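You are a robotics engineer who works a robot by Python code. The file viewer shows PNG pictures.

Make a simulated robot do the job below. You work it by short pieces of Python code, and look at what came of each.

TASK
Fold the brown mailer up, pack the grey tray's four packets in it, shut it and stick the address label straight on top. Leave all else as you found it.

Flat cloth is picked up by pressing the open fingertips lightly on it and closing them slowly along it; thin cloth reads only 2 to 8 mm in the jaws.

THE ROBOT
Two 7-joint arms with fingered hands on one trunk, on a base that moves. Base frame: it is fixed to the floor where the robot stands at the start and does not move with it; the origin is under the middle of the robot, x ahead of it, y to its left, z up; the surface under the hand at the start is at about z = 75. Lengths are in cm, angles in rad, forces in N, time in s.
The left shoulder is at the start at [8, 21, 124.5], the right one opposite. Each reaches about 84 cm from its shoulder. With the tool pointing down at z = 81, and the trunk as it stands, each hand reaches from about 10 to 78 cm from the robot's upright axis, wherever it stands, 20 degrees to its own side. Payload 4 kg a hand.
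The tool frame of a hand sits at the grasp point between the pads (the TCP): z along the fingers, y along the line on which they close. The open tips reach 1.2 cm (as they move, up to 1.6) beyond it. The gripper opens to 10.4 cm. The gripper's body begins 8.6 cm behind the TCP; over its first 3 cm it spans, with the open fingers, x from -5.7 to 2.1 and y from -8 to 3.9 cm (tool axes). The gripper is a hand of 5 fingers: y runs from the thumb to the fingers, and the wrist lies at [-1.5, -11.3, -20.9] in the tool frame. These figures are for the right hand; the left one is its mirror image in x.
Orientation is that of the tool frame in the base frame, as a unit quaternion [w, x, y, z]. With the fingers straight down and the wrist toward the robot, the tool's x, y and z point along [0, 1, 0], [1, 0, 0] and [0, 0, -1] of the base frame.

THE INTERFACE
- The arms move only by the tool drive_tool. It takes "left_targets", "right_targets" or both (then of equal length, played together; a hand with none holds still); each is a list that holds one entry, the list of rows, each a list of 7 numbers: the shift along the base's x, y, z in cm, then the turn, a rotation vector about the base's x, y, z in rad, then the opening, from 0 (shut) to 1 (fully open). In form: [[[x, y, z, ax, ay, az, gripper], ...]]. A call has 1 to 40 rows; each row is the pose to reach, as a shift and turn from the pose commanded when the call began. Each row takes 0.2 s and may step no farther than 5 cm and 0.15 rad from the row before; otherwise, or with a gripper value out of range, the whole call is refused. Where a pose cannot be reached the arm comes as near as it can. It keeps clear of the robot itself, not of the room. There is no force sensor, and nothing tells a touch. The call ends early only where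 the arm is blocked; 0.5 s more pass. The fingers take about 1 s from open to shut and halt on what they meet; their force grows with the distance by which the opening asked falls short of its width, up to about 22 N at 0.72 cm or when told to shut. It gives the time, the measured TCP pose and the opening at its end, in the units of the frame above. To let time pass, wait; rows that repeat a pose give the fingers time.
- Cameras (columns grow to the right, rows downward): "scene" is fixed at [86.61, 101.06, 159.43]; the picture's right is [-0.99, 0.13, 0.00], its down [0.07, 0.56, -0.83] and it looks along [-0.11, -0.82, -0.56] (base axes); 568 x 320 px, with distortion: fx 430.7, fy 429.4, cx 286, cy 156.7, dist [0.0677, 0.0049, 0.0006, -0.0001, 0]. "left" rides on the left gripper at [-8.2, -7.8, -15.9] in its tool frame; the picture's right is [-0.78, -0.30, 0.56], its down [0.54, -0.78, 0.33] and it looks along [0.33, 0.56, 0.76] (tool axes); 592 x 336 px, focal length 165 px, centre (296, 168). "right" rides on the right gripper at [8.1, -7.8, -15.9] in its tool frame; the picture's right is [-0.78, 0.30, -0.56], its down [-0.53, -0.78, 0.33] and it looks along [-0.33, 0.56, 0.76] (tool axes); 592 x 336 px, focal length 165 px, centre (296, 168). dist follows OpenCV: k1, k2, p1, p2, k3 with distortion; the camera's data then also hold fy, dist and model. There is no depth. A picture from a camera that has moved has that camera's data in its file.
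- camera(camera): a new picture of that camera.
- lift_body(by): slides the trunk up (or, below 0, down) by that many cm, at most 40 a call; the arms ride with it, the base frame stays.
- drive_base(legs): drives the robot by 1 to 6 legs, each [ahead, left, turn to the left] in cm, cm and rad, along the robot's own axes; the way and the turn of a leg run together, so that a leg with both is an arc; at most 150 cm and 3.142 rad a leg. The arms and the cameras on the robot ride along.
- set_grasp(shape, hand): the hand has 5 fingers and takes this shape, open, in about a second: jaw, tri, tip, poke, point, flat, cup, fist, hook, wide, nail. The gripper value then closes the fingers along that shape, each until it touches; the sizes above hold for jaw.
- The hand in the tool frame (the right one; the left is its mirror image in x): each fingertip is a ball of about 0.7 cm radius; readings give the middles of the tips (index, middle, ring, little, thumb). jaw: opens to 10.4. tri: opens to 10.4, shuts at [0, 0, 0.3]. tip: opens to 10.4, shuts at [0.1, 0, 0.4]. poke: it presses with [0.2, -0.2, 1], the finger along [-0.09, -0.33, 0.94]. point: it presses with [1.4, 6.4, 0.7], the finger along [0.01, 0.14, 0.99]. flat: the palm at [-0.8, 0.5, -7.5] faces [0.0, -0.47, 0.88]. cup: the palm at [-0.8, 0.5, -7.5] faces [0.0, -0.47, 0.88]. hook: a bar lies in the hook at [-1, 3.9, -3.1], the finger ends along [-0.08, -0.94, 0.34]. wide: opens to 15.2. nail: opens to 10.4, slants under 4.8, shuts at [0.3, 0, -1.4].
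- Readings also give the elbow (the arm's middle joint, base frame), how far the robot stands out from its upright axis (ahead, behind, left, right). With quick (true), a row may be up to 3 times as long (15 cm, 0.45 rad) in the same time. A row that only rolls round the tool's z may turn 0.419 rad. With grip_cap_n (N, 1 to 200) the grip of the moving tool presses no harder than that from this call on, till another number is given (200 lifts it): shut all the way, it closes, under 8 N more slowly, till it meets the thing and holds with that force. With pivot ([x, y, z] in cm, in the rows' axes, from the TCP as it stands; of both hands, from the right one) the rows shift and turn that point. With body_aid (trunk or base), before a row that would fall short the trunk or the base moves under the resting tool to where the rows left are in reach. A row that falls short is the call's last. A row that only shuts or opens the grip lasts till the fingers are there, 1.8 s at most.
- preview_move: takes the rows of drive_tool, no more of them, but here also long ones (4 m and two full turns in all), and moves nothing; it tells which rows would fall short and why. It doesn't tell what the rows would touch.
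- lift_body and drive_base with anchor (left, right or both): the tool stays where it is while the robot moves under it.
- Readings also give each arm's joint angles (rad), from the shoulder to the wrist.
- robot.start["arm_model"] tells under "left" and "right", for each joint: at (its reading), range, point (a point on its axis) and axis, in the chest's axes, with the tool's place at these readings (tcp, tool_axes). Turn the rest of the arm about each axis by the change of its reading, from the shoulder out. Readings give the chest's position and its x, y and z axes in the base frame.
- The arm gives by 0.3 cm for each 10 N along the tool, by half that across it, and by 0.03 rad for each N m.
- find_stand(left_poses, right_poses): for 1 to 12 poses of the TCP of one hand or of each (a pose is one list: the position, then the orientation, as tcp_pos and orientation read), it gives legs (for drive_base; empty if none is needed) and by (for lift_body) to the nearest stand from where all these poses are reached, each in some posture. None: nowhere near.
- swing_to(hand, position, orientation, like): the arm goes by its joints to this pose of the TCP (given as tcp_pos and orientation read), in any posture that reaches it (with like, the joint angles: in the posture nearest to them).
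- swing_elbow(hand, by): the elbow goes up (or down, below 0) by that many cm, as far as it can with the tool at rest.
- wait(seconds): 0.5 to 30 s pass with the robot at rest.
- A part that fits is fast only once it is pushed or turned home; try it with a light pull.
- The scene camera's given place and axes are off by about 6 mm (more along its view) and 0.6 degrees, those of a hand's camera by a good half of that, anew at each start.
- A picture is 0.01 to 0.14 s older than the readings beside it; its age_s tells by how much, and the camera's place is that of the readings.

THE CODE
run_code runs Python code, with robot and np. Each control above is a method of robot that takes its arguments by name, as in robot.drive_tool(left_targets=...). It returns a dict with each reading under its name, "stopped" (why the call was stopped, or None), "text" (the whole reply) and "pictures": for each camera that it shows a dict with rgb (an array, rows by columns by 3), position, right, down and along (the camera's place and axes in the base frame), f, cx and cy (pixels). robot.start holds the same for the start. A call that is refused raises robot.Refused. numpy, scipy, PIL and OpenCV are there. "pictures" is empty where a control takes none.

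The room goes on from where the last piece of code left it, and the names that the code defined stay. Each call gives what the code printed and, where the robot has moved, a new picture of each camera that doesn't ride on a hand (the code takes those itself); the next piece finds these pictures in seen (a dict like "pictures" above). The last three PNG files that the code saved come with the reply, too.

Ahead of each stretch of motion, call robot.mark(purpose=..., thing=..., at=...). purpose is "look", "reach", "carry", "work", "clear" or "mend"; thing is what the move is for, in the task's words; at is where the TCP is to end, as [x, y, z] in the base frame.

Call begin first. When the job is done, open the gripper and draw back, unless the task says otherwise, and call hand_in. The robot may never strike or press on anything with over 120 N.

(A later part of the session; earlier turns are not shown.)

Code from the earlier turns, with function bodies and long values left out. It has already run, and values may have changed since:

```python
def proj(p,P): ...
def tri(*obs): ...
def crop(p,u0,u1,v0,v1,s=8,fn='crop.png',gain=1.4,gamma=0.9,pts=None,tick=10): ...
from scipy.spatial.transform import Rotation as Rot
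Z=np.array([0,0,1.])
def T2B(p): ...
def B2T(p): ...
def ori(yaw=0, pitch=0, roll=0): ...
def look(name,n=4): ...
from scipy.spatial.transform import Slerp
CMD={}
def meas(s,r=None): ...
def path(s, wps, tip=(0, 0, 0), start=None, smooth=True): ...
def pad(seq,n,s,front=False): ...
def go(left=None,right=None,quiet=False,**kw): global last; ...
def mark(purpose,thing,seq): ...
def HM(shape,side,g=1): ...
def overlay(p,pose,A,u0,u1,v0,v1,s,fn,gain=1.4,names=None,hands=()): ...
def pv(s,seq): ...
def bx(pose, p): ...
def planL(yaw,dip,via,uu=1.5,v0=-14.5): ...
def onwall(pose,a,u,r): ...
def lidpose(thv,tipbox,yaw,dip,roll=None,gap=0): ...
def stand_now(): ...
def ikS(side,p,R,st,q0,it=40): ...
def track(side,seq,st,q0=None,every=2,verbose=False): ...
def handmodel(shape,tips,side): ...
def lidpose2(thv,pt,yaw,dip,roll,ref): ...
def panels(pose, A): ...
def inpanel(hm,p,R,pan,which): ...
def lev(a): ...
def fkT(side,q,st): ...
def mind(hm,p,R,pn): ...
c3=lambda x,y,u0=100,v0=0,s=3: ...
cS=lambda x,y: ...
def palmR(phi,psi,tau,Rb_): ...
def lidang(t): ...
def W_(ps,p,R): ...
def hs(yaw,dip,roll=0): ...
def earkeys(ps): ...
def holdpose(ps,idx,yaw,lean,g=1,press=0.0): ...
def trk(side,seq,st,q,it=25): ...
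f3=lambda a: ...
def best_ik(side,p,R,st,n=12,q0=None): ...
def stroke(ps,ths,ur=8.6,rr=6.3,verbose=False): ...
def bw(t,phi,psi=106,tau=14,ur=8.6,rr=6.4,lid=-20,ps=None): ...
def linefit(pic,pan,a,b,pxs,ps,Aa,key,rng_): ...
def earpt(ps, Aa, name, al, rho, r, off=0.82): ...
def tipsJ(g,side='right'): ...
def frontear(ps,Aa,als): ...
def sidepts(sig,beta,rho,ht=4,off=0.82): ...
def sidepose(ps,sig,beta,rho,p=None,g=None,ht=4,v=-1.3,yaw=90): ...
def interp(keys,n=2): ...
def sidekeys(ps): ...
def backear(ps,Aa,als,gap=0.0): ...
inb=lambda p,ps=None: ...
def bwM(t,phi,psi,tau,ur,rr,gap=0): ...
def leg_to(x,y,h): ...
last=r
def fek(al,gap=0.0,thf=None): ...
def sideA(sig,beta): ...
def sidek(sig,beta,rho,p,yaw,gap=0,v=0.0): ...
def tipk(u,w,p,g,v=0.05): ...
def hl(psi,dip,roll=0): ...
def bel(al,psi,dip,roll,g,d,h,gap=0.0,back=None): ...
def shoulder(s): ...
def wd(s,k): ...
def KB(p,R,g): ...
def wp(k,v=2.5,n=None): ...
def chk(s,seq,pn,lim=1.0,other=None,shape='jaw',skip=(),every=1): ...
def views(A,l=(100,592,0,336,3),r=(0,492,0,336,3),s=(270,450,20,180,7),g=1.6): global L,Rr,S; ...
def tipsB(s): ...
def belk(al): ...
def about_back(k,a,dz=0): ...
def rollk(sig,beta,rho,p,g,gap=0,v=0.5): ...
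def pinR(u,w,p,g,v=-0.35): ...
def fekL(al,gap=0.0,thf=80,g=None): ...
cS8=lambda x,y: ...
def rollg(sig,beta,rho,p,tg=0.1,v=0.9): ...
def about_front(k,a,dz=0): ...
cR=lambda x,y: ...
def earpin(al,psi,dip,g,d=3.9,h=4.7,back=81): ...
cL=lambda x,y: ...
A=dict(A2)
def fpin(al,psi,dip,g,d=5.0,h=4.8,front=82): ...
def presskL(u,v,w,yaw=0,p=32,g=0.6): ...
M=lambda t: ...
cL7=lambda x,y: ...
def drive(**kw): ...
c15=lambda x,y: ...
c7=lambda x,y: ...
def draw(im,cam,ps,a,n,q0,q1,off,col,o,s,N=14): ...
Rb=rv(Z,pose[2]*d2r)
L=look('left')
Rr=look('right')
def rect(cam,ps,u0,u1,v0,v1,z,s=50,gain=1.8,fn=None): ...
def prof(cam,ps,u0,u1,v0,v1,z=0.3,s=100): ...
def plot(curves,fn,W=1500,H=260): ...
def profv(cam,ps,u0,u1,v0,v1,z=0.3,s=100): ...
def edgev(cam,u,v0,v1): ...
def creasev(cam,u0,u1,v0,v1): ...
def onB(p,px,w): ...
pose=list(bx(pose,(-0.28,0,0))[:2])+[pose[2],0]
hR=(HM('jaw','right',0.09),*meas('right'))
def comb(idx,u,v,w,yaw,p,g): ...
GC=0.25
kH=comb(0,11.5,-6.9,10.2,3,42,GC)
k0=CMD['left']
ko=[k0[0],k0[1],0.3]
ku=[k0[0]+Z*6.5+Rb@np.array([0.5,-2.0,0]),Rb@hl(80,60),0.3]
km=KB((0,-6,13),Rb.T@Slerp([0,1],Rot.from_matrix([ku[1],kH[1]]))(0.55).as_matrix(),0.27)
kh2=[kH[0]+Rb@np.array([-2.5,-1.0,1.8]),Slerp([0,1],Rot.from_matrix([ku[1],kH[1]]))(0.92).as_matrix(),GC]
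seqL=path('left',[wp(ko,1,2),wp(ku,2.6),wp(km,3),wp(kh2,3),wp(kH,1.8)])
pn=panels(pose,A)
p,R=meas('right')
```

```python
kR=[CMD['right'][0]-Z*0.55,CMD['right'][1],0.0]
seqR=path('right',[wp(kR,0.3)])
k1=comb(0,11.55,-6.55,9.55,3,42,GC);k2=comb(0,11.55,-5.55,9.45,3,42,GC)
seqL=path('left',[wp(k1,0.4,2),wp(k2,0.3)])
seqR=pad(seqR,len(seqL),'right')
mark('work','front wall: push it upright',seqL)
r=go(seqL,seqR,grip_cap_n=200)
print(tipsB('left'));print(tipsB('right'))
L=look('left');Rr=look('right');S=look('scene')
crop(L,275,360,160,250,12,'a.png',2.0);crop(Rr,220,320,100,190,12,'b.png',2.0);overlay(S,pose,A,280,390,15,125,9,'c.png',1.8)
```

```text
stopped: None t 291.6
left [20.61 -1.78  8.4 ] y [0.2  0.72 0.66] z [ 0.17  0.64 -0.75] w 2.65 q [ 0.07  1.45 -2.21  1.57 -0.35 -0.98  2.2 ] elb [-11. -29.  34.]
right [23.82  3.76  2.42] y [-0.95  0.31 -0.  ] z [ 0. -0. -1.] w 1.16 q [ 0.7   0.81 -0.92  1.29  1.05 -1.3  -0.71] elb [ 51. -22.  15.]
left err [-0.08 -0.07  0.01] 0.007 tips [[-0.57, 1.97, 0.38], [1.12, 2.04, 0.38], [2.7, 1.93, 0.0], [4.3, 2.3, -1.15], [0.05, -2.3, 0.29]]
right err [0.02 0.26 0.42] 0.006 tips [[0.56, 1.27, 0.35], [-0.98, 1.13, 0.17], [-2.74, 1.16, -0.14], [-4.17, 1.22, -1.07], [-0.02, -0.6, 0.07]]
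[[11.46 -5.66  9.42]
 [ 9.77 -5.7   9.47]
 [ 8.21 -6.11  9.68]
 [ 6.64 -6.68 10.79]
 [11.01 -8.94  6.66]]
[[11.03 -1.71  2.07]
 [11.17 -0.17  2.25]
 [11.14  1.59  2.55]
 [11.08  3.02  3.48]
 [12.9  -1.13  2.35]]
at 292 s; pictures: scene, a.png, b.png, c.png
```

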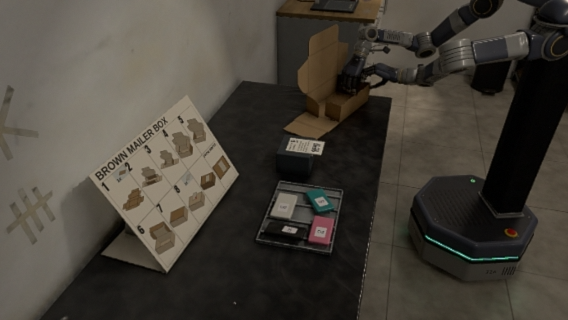

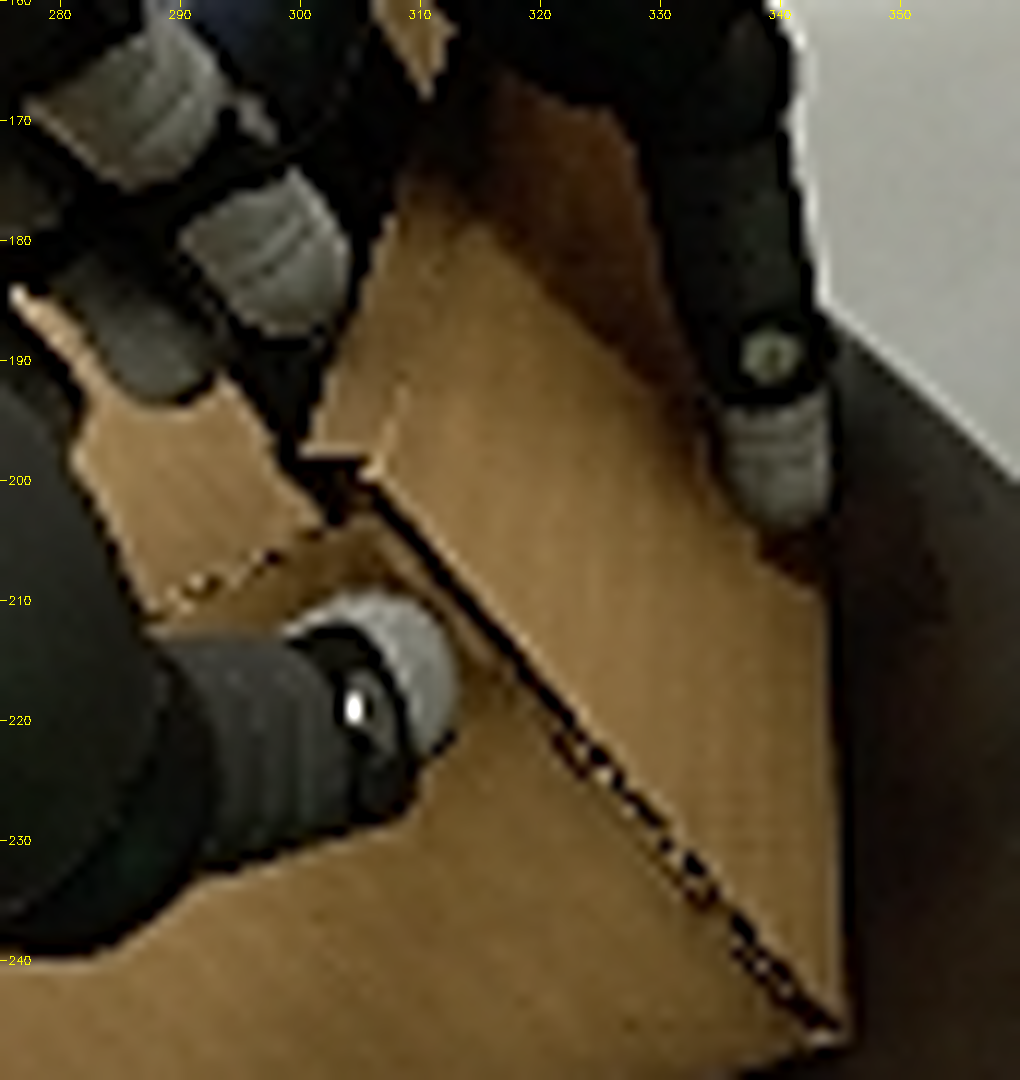

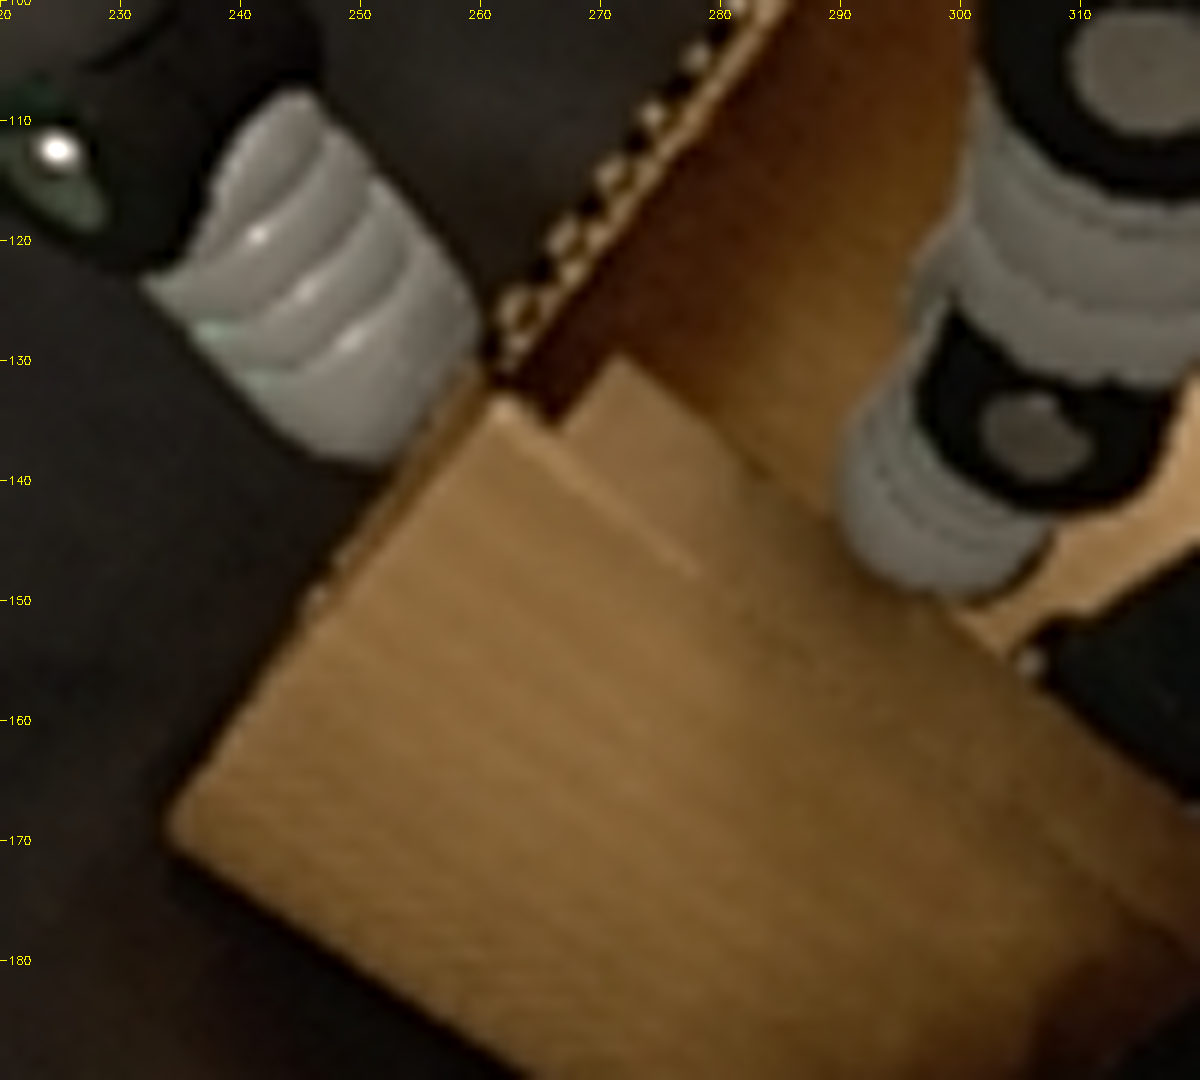

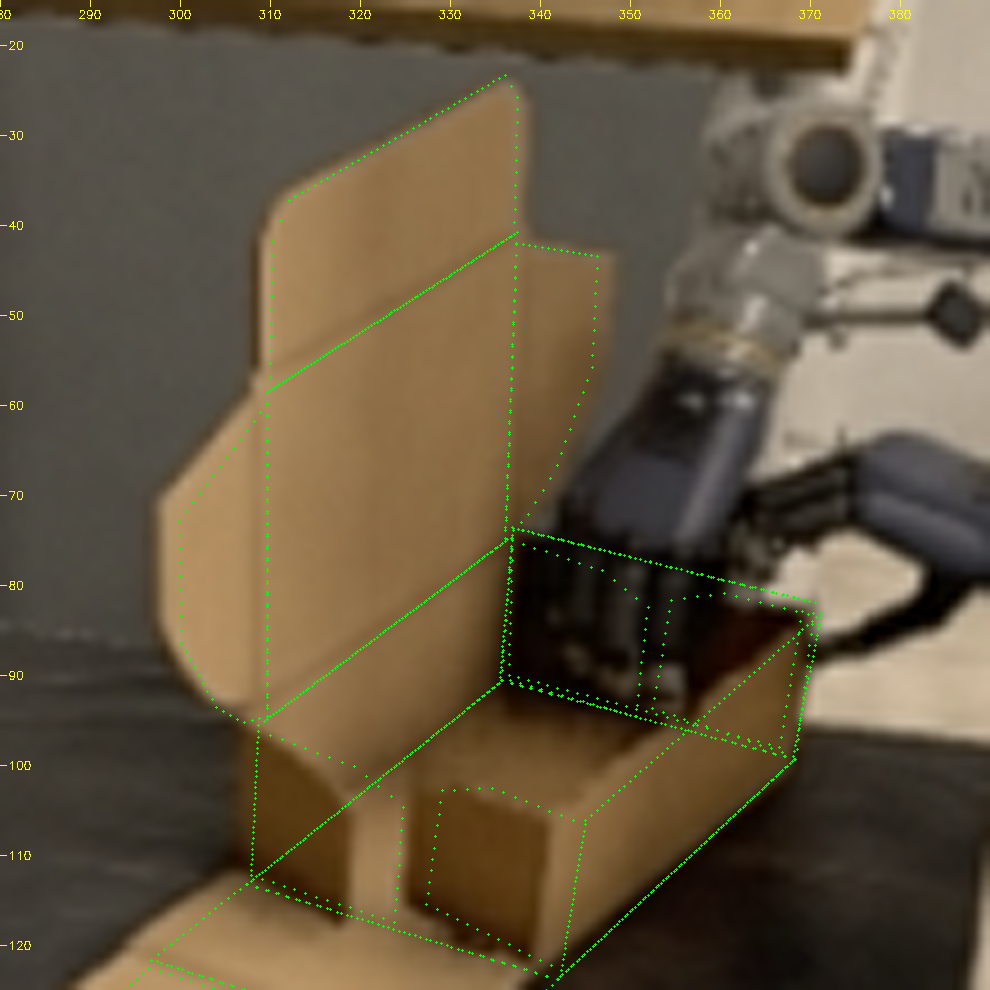

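```python
for nm,a,b in (('ridge',(300,197.5),(271.5,129.3)),('strip outer',(305,197.7),(266,136)),('side top',(306.5,199.8),(261,133.5)),('bottom',(345.5,246),(233.5,169))):
    X,e=tri((L,*a),(Rr,*b));print(nm,inb(B2T(X)).round(2),e)
overlay(Rr,pose,A,200,480,0,260,4,'b.png',1.8)
```

```text
ridge [11.39 -8.05  8.72] [array([0.9, 0.1]), array([ 0.7, -1.3])]
strip outer [11.93 -8.12  8.41] [array([1.3, 0.1]), array([ 0.9, -1.7])]
side top [12.03 -8.5   8.32] [array([0.6, 0. ]), array([ 0.4, -0.8])]
bottom [12.12 -8.5   0.8 ] [array([ 0.9, -0.1]), array([ 0.5, -0.8])]
at 292 s; pictures: b.png
```

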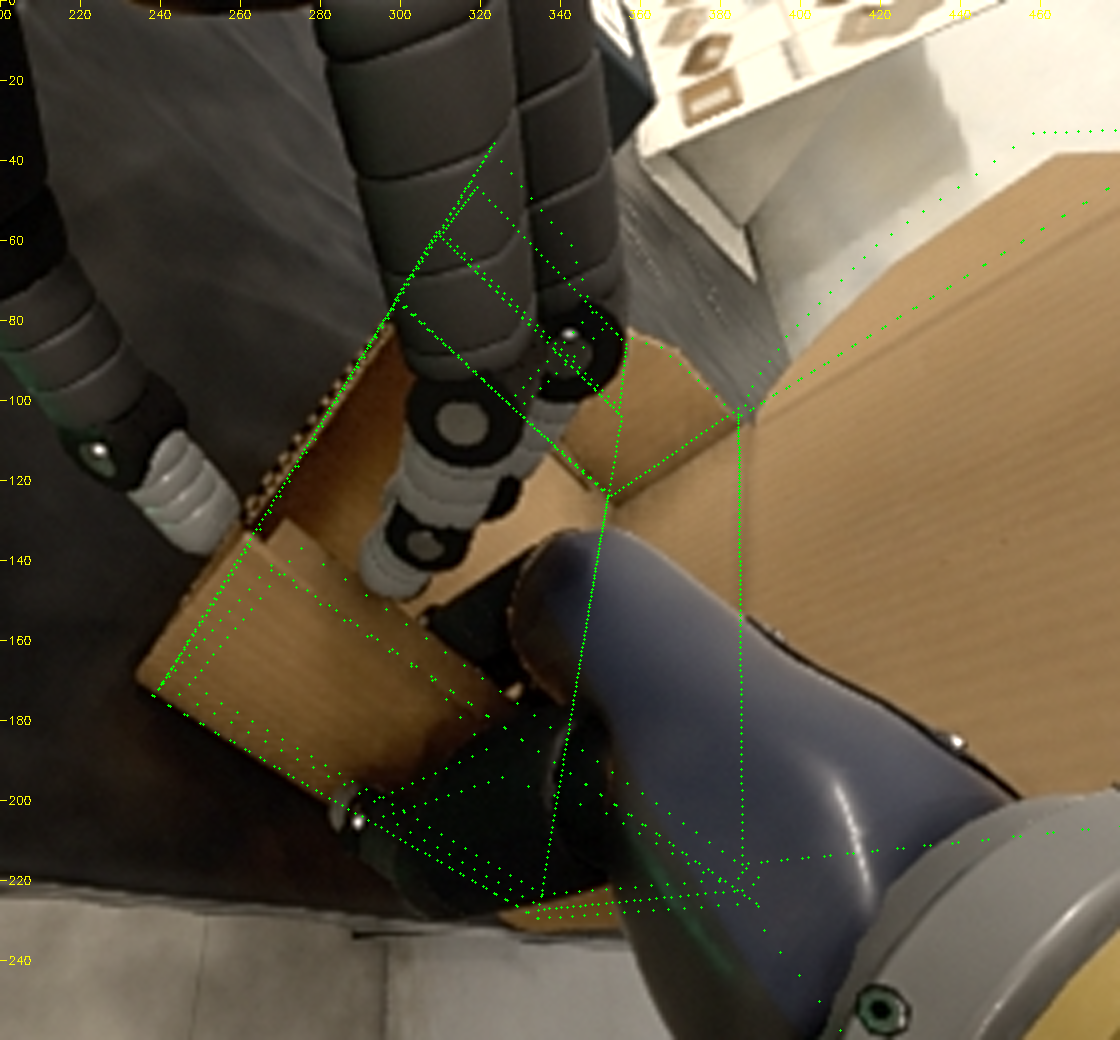

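```python
k3=comb(0,11.48,-5.5,7.7,3,42,GC)
seqL=path('left',[wp(k3,0.4)])
mark('work','right inner wall: press its top down',seqL)
r=go(seqL,None)
print(tipsB('left'));print(tipsB('right'))
L=look('left');Rr=look('right');S=look('scene')
crop(L,275,360,160,250,12,'a.png',2.0);crop(Rr,220,320,100,190,12,'b.png',2.0);overlay(S,pose,A,280,390,15,125,9,'c.png',1.8)
```

```text
stopped: None t 293.1
left [20.8  -1.82  7.56] y [0.19 0.7  0.68] z [ 0.18  0.66 -0.73] w 2.59 q [ 0.07  1.4  -2.21  1.54 -0.42 -1.    2.22] elb [-10. -29.  32.]
right [23.82  3.78  2.4 ] y [-0.95  0.31 -0.  ] z [ 0. -0. -1.] w 1.16 q [ 0.69  0.81 -0.92  1.28  1.05 -1.3  -0.71] elb [ 51. -23.  15.]
left err [ 0.16 -0.18  0.92] 0.021 tips [[-0.6, 2.42, 0.47], [1.12, 2.04, 0.38], [2.7, 1.93, 0.0], [4.3, 2.3, -1.15], [-0.14, -2.09, 0.35]]
right err [0.03 0.27 0.4 ] 0.007 tips [[0.56, 1.27, 0.35], [-0.98, 1.13, 0.17], [-2.74, 1.16, -0.14], [-4.22, 1.08, -1.2], [-0.02, -0.6, 0.07]]
[[11.68 -5.28  8.87]
 [ 9.97 -5.7   8.68]
 [ 8.41 -6.11  8.87]
 [ 6.84 -6.7   9.96]
 [11.38 -8.67  5.88]]
[[11.03 -1.69  2.05]
 [11.17 -0.15  2.23]
 [11.15  1.61  2.53]
 [11.23  3.09  3.59]
 [12.9  -1.12  2.33]]
at 293 s; pictures: scene, a.png, b.png, c.png
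```

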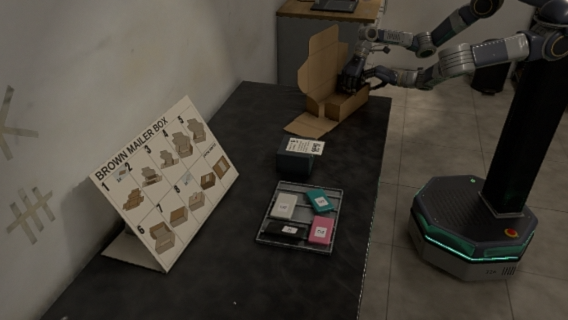

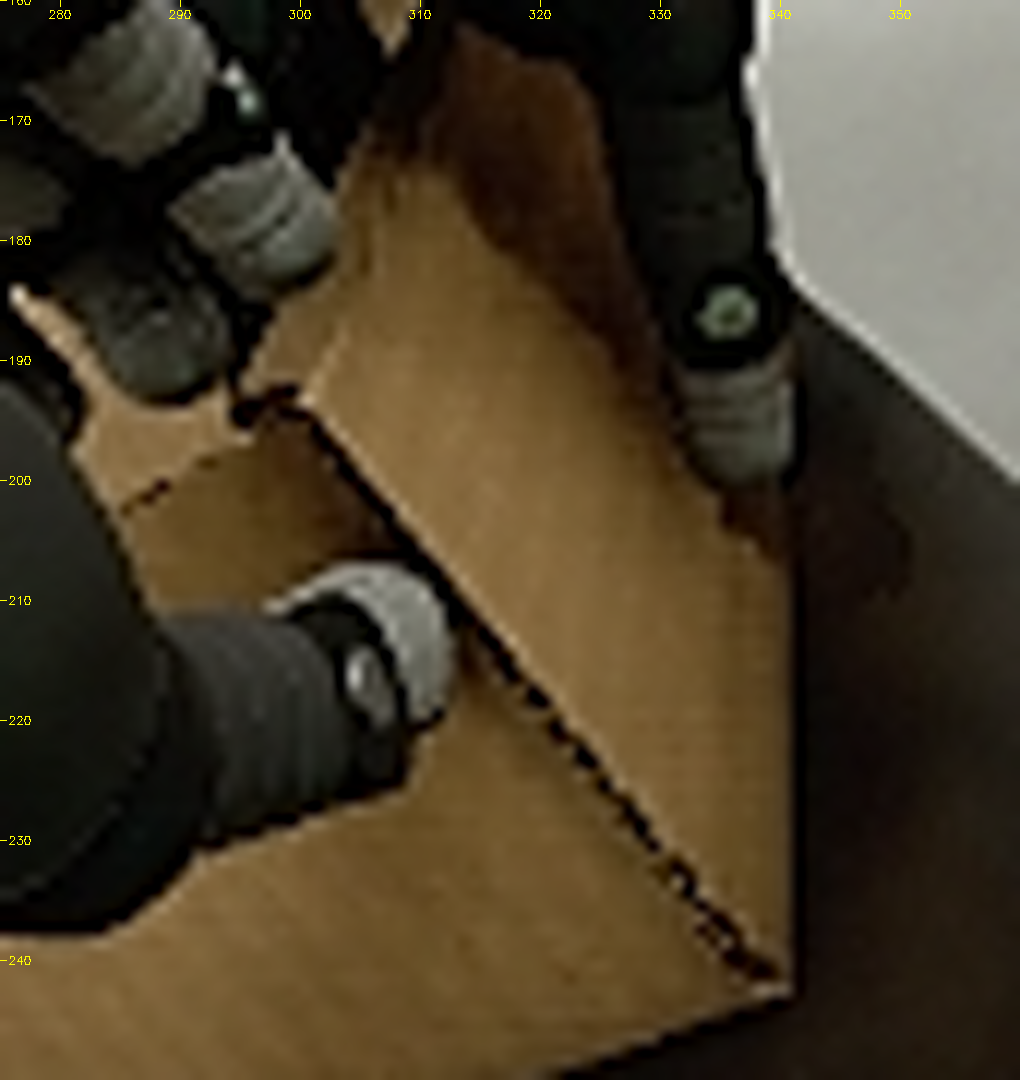

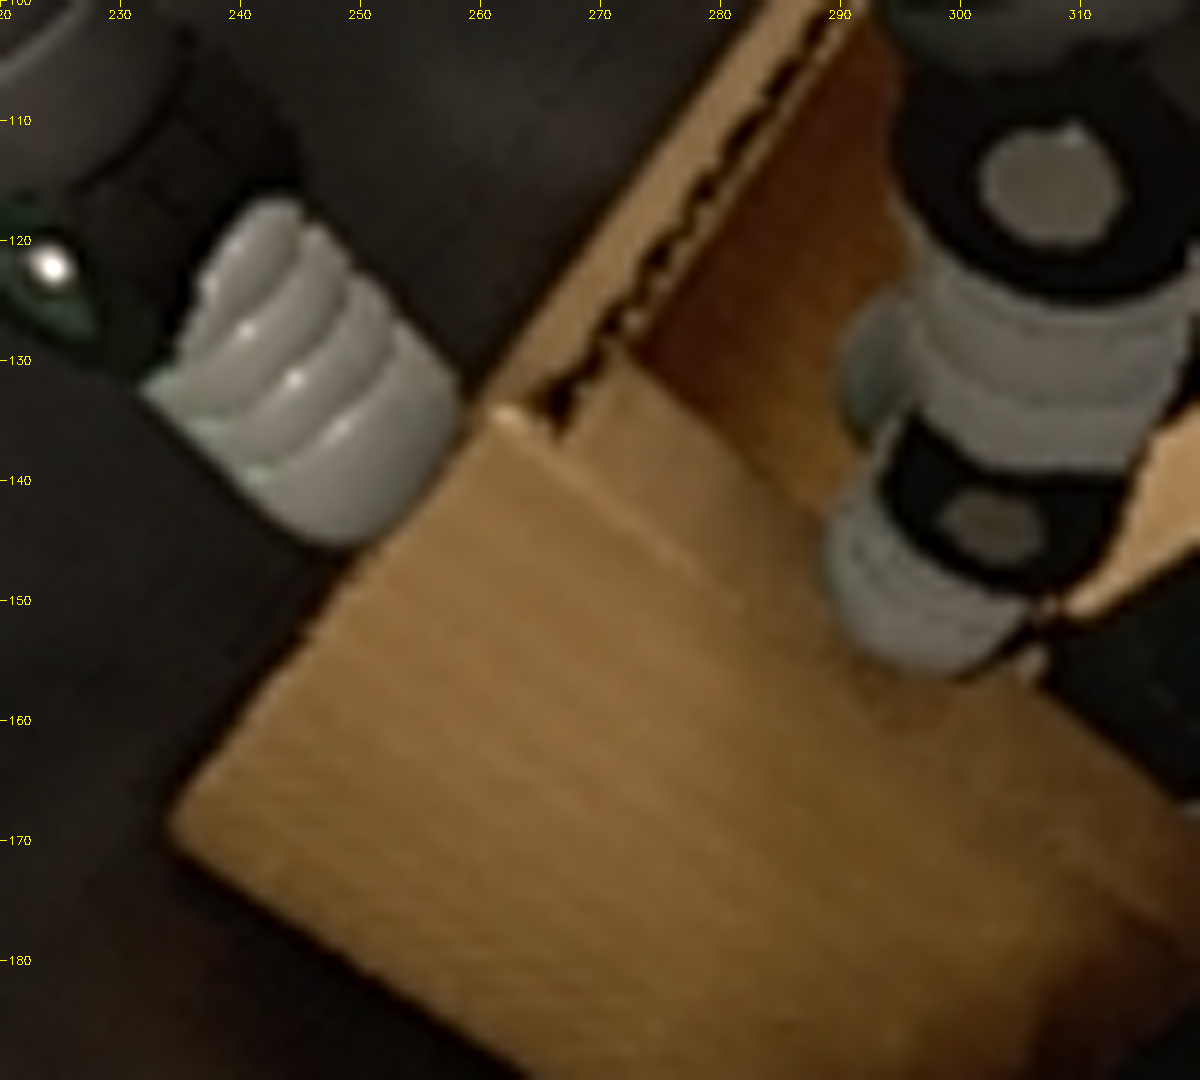

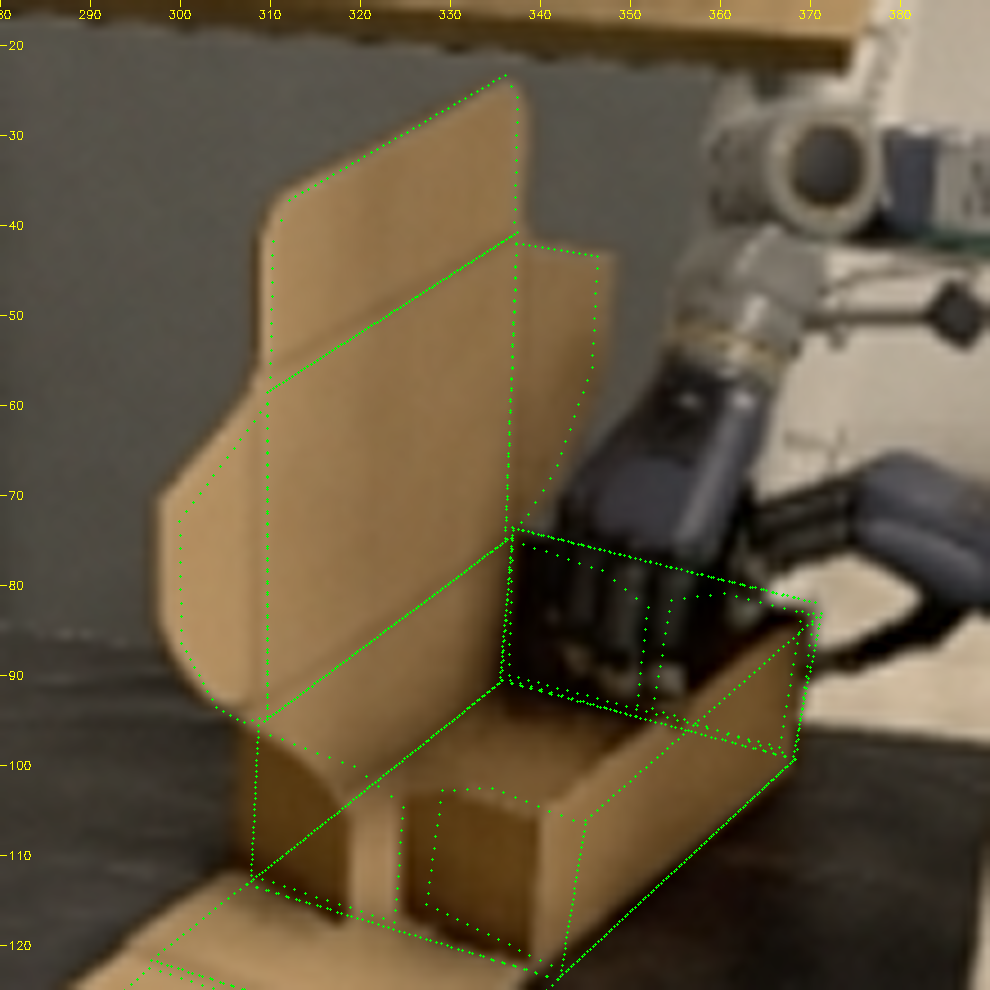

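```python
k4=comb(0,11.25,-5.65,6.85,3,42,GC)
seqL=path('left',[wp(k4,0.3)])
mark('work','right inner wall: press its top down',seqL)
r=go(seqL,None)
print(tipsB('left'));print(tipsB('right'))
L=look('left');Rr=look('right');S=look('scene')
crop(L,275,360,160,250,12,'a.png',2.0);crop(Rr,220,320,100,190,12,'b.png',2.0)
```

```text
stopped: None t 294.2
left [20.69 -1.88  7.27] y [0.19 0.69 0.7 ] z [ 0.19  0.67 -0.72] w 2.65 q [ 0.08  1.38 -2.22  1.53 -0.47 -1.    2.24] elb [-10. -29.  32.]
right [23.83  3.76  2.39] y [-0.95  0.31 -0.  ] z [ 0. -0. -1.] w 1.18 q [ 0.69  0.81 -0.92  1.28  1.05 -1.3  -0.71] elb [ 51. -22.  15.]
left err [ 0.31 -0.18  1.48] 0.038 tips [[-0.77, 2.51, 0.52], [1.12, 2.04, 0.38], [2.7, 1.93, 0.0], [4.3, 2.3, -1.15], [0.06, -2.03, 0.31]]
right err [0.03 0.25 0.39] 0.007 tips [[0.56, 1.27, 0.35], [-0.98, 1.13, 0.17], [-2.74, 1.16, -0.14], [-4.22, 1.08, -1.2], [-0.02, -0.6, 0.07]]
[[11.76 -5.3   8.65]
 [ 9.89 -5.81  8.41]
 [ 8.33 -6.22  8.6 ]
 [ 6.74 -6.83  9.67]
 [11.1  -8.74  5.63]]
[[11.04 -1.71  2.04]
 [11.19 -0.17  2.22]
 [11.16  1.59  2.52]
 [11.24  3.07  3.58]
 [12.91 -1.13  2.32]]
at 294 s; pictures: scene, a.png, b.png
```

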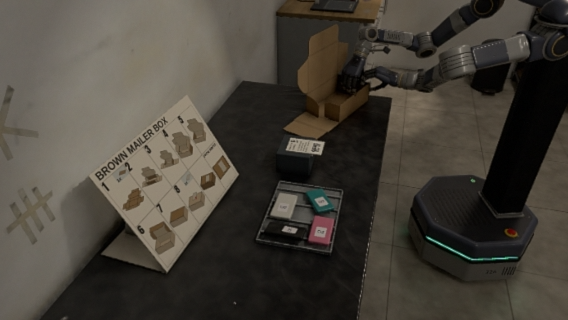

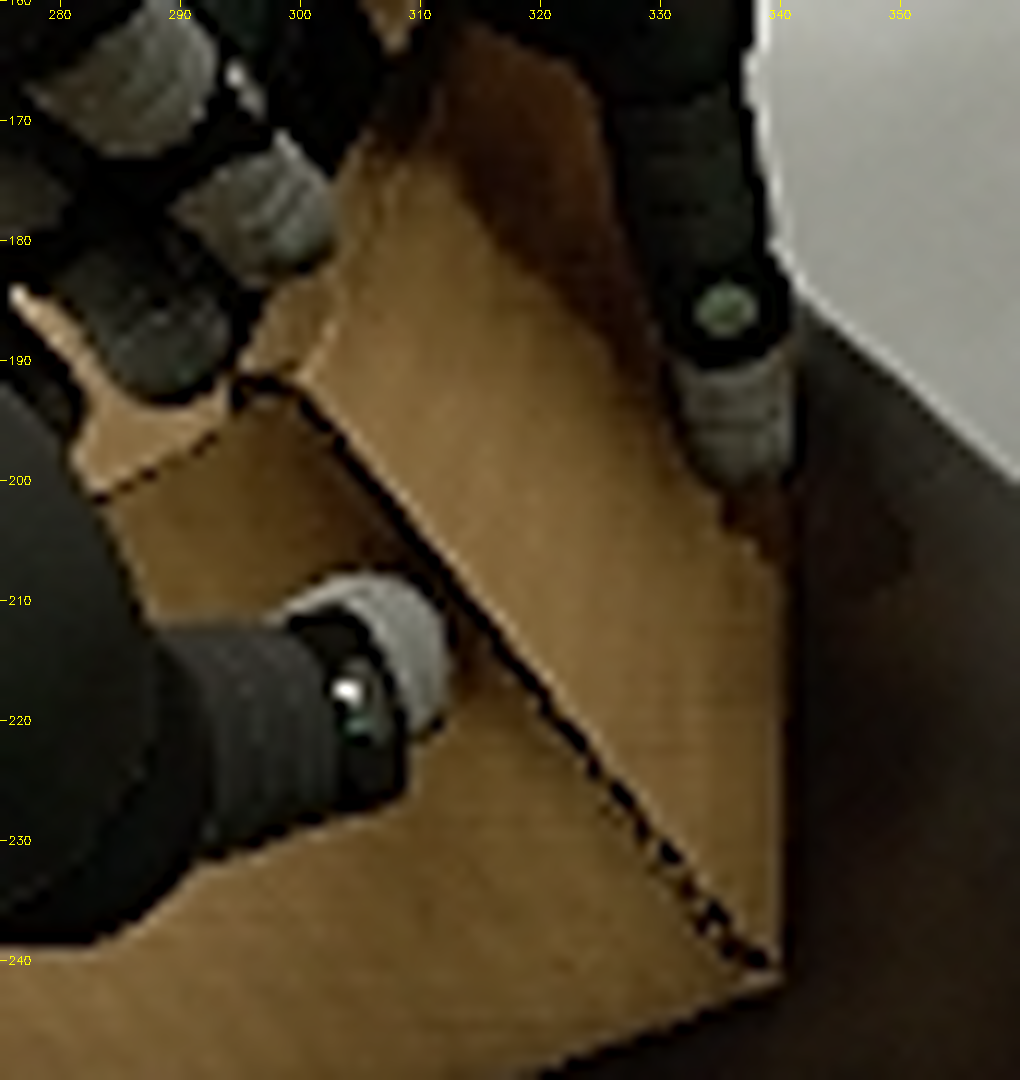

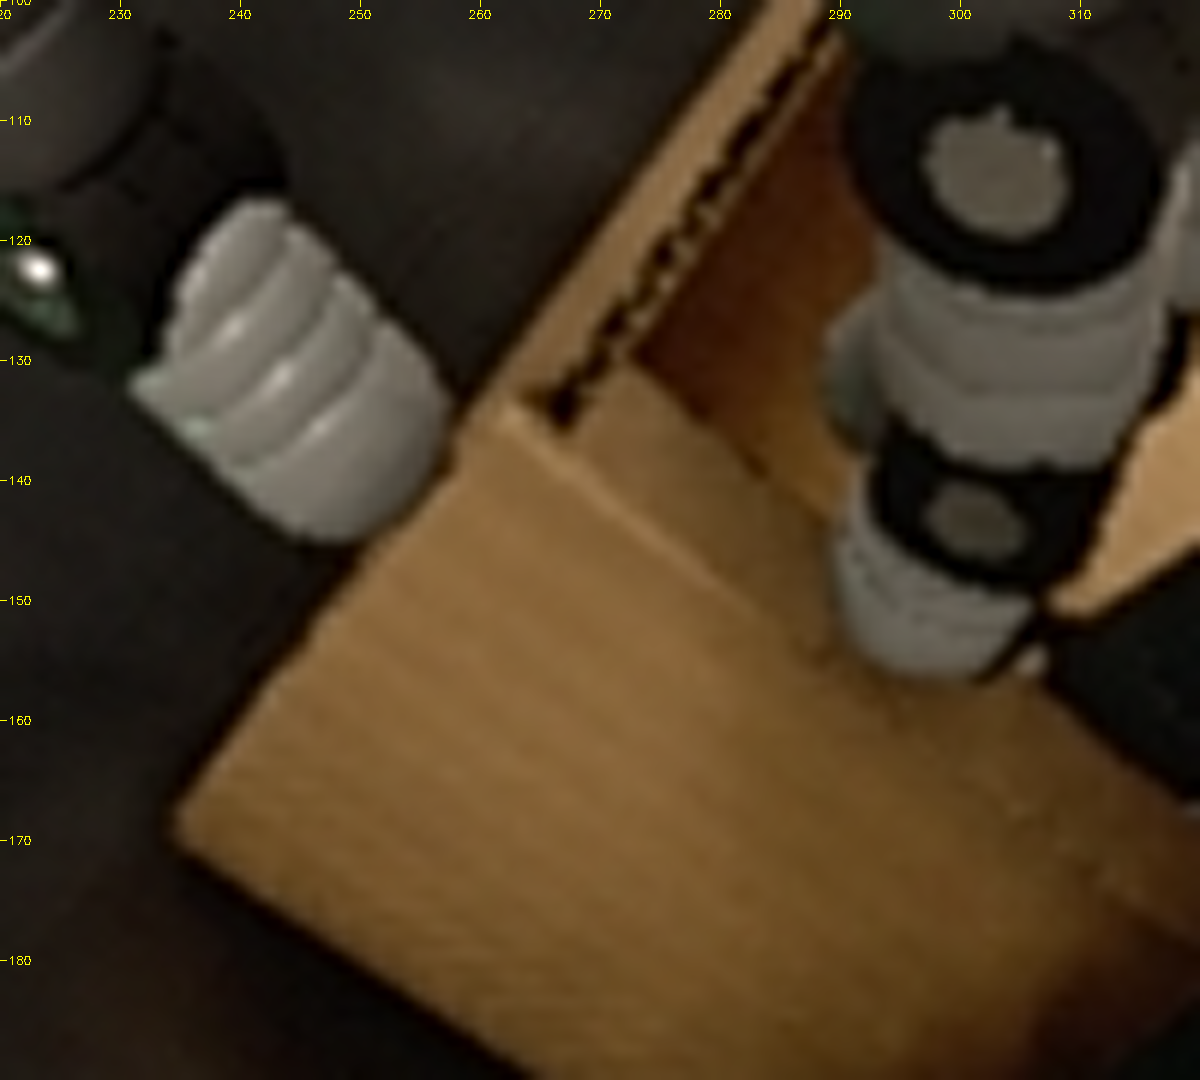

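```python
print(inb(CMD['right'][0]),inb(meas('right')[0]))
p0=CMD['right'][0];R0=CMD['right'][1]
ka=[p0+Rb@np.array([-0.1,0.1,0.0]),R0,0.075]
kb=[p0+Rb@np.array([-0.3,0.2,0.3]),R0,0.125]
kc=[p0+Rb@np.array([-0.7,0.2,0.45]),R0,0.22]
seqR=path('right',[wp(ka,1,2),wp(kb,1,2),wp(kc,1,2)])
mark('work','right inner wall: try whether the tabs hold',seqR)
r=go(None,seqR)
print(tipsB('left'));print(tipsB('right'))
L=look('left');Rr=look('right');S=look('scene')
crop(L,275,360,160,250,12,'a.png',2.0);crop(Rr,220,340,100,220,10,'b.png',2.0);crop(S,325,385,60,110,20,'c.png',3.5)
```

```text
[12.36 -1.4   2.  ] [12.31346597 -1.15045929  2.39      ]
stopped: None t 296.6
left [20.6  -1.51  7.49] y [0.19 0.69 0.7 ] z [ 0.19  0.67 -0.71] w 2.63 q [ 0.08  1.38 -2.21  1.52 -0.46 -1.    2.24] elb [-11. -29.  32.]
right [23.31  3.97  2.65] y [-0.95  0.31 -0.01] z [ 0.   -0.01 -1.  ] w 2.11 q [ 0.66  0.83 -0.91  1.25  1.05 -1.3  -0.7 ] elb [ 51. -22.  15.]
left err [0.22 0.19 1.7 ] 0.043 tips [[-0.83, 2.24, 0.45], [1.12, 2.04, 0.38], [2.7, 1.93, 0.0], [4.3, 2.3, -1.15], [-0.09, -2.24, 0.3]]
right err [0.11 0.06 0.2 ] 0.007 tips [[0.6, 1.55, 0.31], [-1.05, 1.54, 0.23], [-2.66, 1.54, -0.1], [-4.22, 1.63, -1.24], [0.04, -1.4, 0.23]]
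[[11.62 -5.21  8.74]
 [ 9.68 -5.5   8.64]
 [ 8.12 -5.92  8.83]
 [ 6.54 -6.54  9.9 ]
 [11.05 -8.55  5.71]]
[[10.2  -1.72  2.33]
 [10.21 -0.07  2.41]
 [10.2   1.54  2.73]
 [10.1   3.11  3.86]
 [13.15 -1.14  2.43]]
at 297 s; pictures: scene, a.png, b.png, c.png
```

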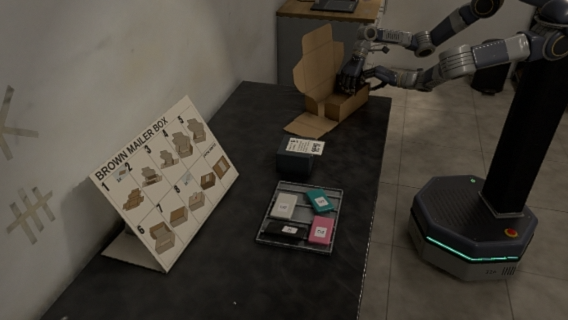

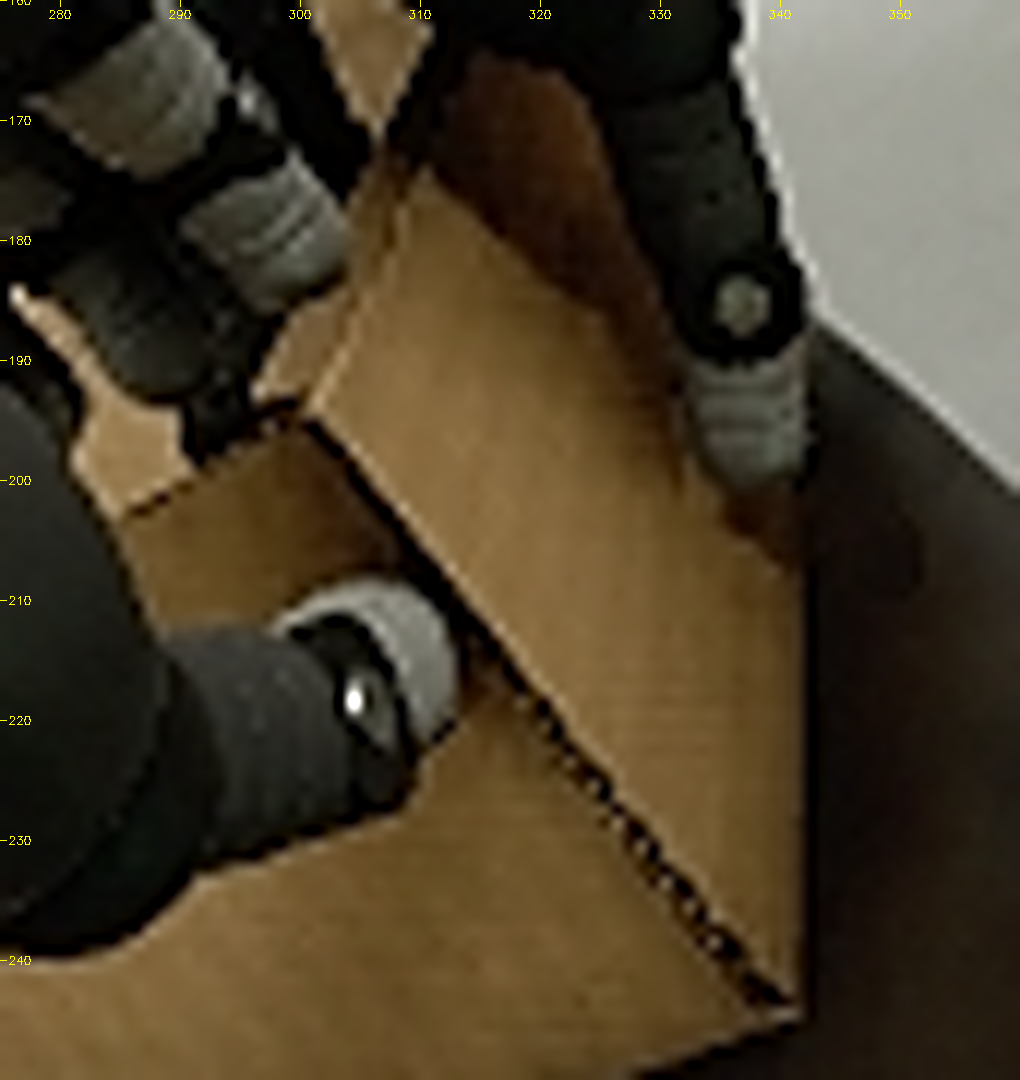

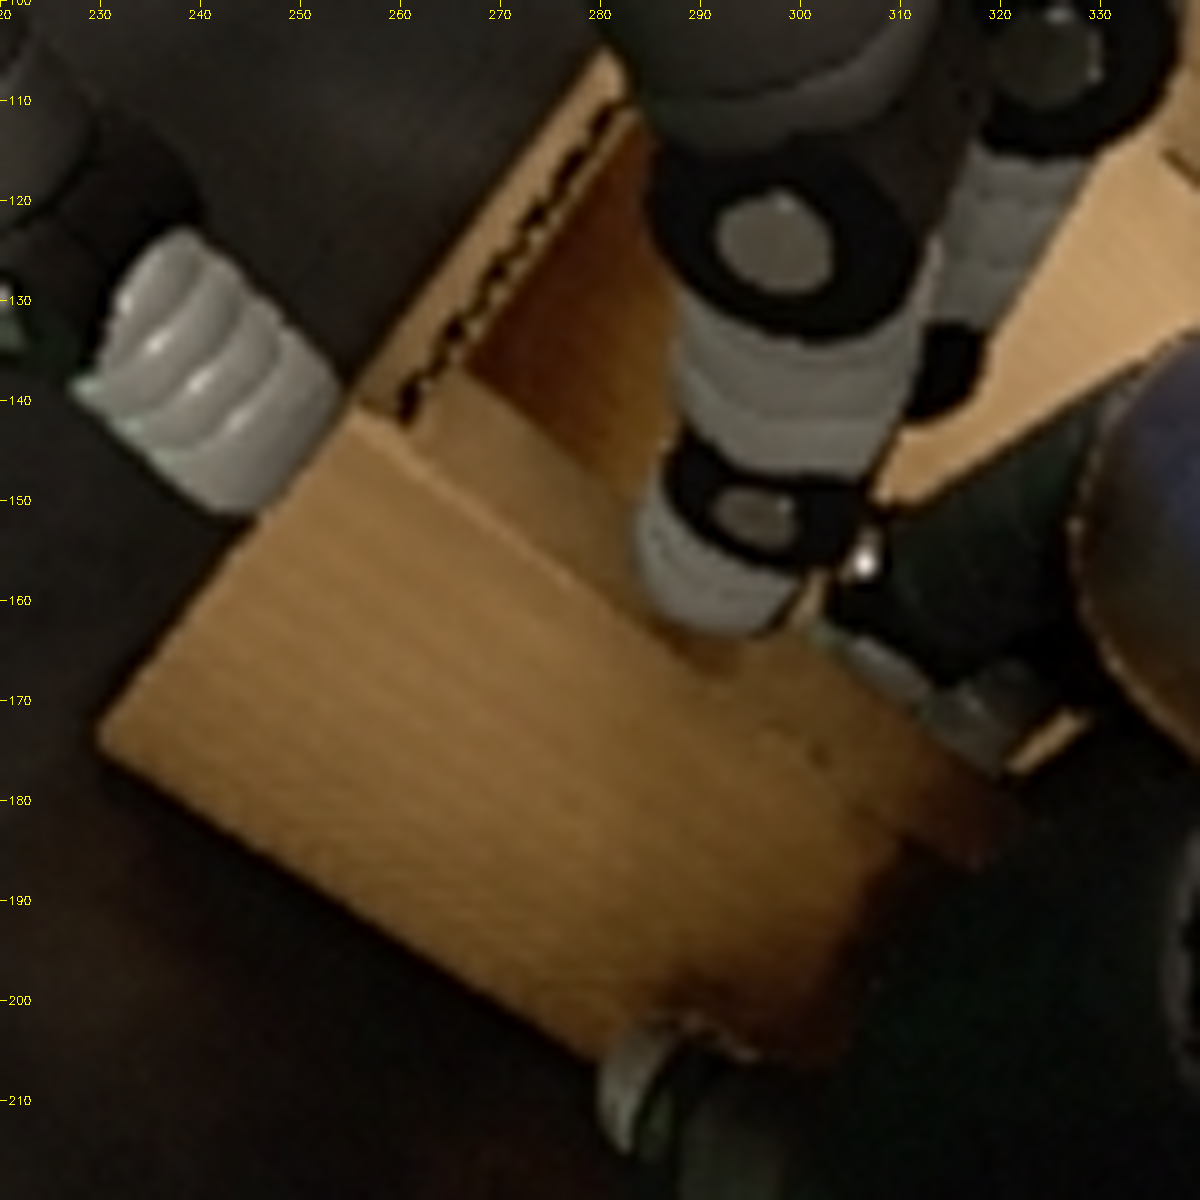

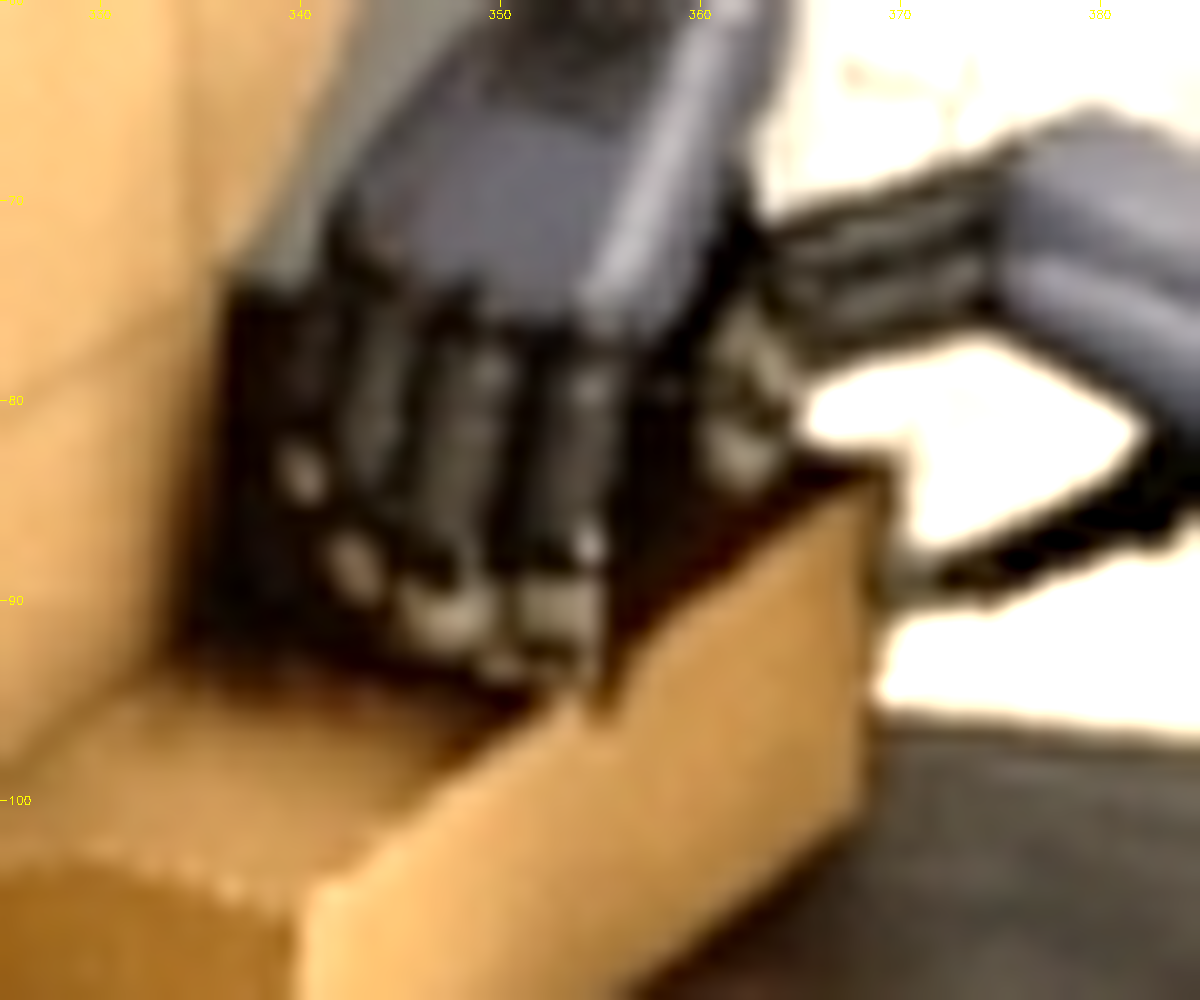

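```python
k1=comb(0,11.5,-5.8,9.6,3,42,GC);k2=comb(0,11.0,-6.6,12.0,2,40,GC)
kV=KB((-3,-1.5,11.5),ori(-22,5),.5)
k3=KB((5,-7,13),ori(-10,24),.36)
seqL=path('left',[wp(k1,1.0),wp(k2,2.0),wp(k3,3),wp(kV,3)])
hR=(HM('jaw','right',0.22),*meas('right'))
pn=panels(pose,{**A,'front':90,'back':85})
chk('left',seqL,pn,1.0,hR)
print(pv('left',seqL))
mark('clear','right side wall',seqL)
r=go(seqL,None)
print(tipsB('right'))
views(A,l=(300,480,70,220,7),r=(200,400,60,230,6))
```

```text
0 [10.9 -7.4  6.5] wd 40.8 ['front-thumb 0.3', 'eFR-index -0.4', 'sR-index -0.1', 'tR-index -0.6', 'iR-index -0.7'] middle/palm 1.6
1 [11.  -7.5  7.5] wd 40.2 ['front-thumb 0.3', 'eFR-index 0.4', 'sR-index 0.1', 'tR-index -0.5', 'iR-index -0.5'] middle/palm 1.6
2 [11.  -7.6  8.9] wd 39.3 ['front-thumb 0.5', 'eFR-thumb 0.7', 'sR-thumb 0.8', 'tR-index 0.9', 'iR-index 0.9'] middle/palm 1.9
3 [10.5 -8.4 10.9] wd 37.7 [] index/palm 2.8
4 [ 9.1 -8.3 12. ] wd 37.6 [] index/palm 2.9
5 [ 6.7 -7.6 12.8] wd 39.3 [] index/palm 3.0
6 [ 4.4 -6.7 13. ] wd 42.2 [] index/palm 3.5
7 [ 2.  -5.4 12.8] wd 45.8 [] index/palm 4.6
8 [-0.4 -3.6 12.4] wd 50.2 [] index/middle 6.1
9 [-3.  -1.5 11.5] wd 55.2 [] index/middle 8.0
every row is in reach
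stopped: None t 299.1
left [ 9.21  8.25 11.44] y [0.65 0.76 0.08] z [ 0.05  0.06 -1.  ] w 4.98 q [-0.06  1.75 -2.44  0.7  -0.16  0.65  2.24] elb [ -6. -28.  43.]
right [23.1   4.26  2.54] y [-0.95  0.31 -0.01] z [ 0.   -0.01 -1.  ] w 2.0 q [ 0.67  0.83 -0.91  1.27  1.05 -1.3  -0.7 ] elb [ 51. -22.  15.]
left err [ 0.03  0.04 -0.06] 0.009 tips [[-0.63, 3.31, 0.37], [1.08, 3.32, 0.45], [2.74, 3.4, 0.03], [4.32, 3.58, -1.2], [0.11, -3.39, 0.25]]
right err [-0.09  0.34  0.09] 0.007 tips [[0.6, 1.55, 0.31], [-1.09, 1.54, 0.26], [-2.66, 1.54, -0.1], [-4.22, 1.63, -1.24], [-0.01, -1.36, 0.18]]
[[ 9.92 -1.51  2.22]
 [ 9.92  0.18  2.27]
 [ 9.92  1.75  2.62]
 [ 9.81  3.31  3.75]
 [12.83 -0.89  2.37]]
at 299 s; pictures: scene, a.png, b.png, c.png
```

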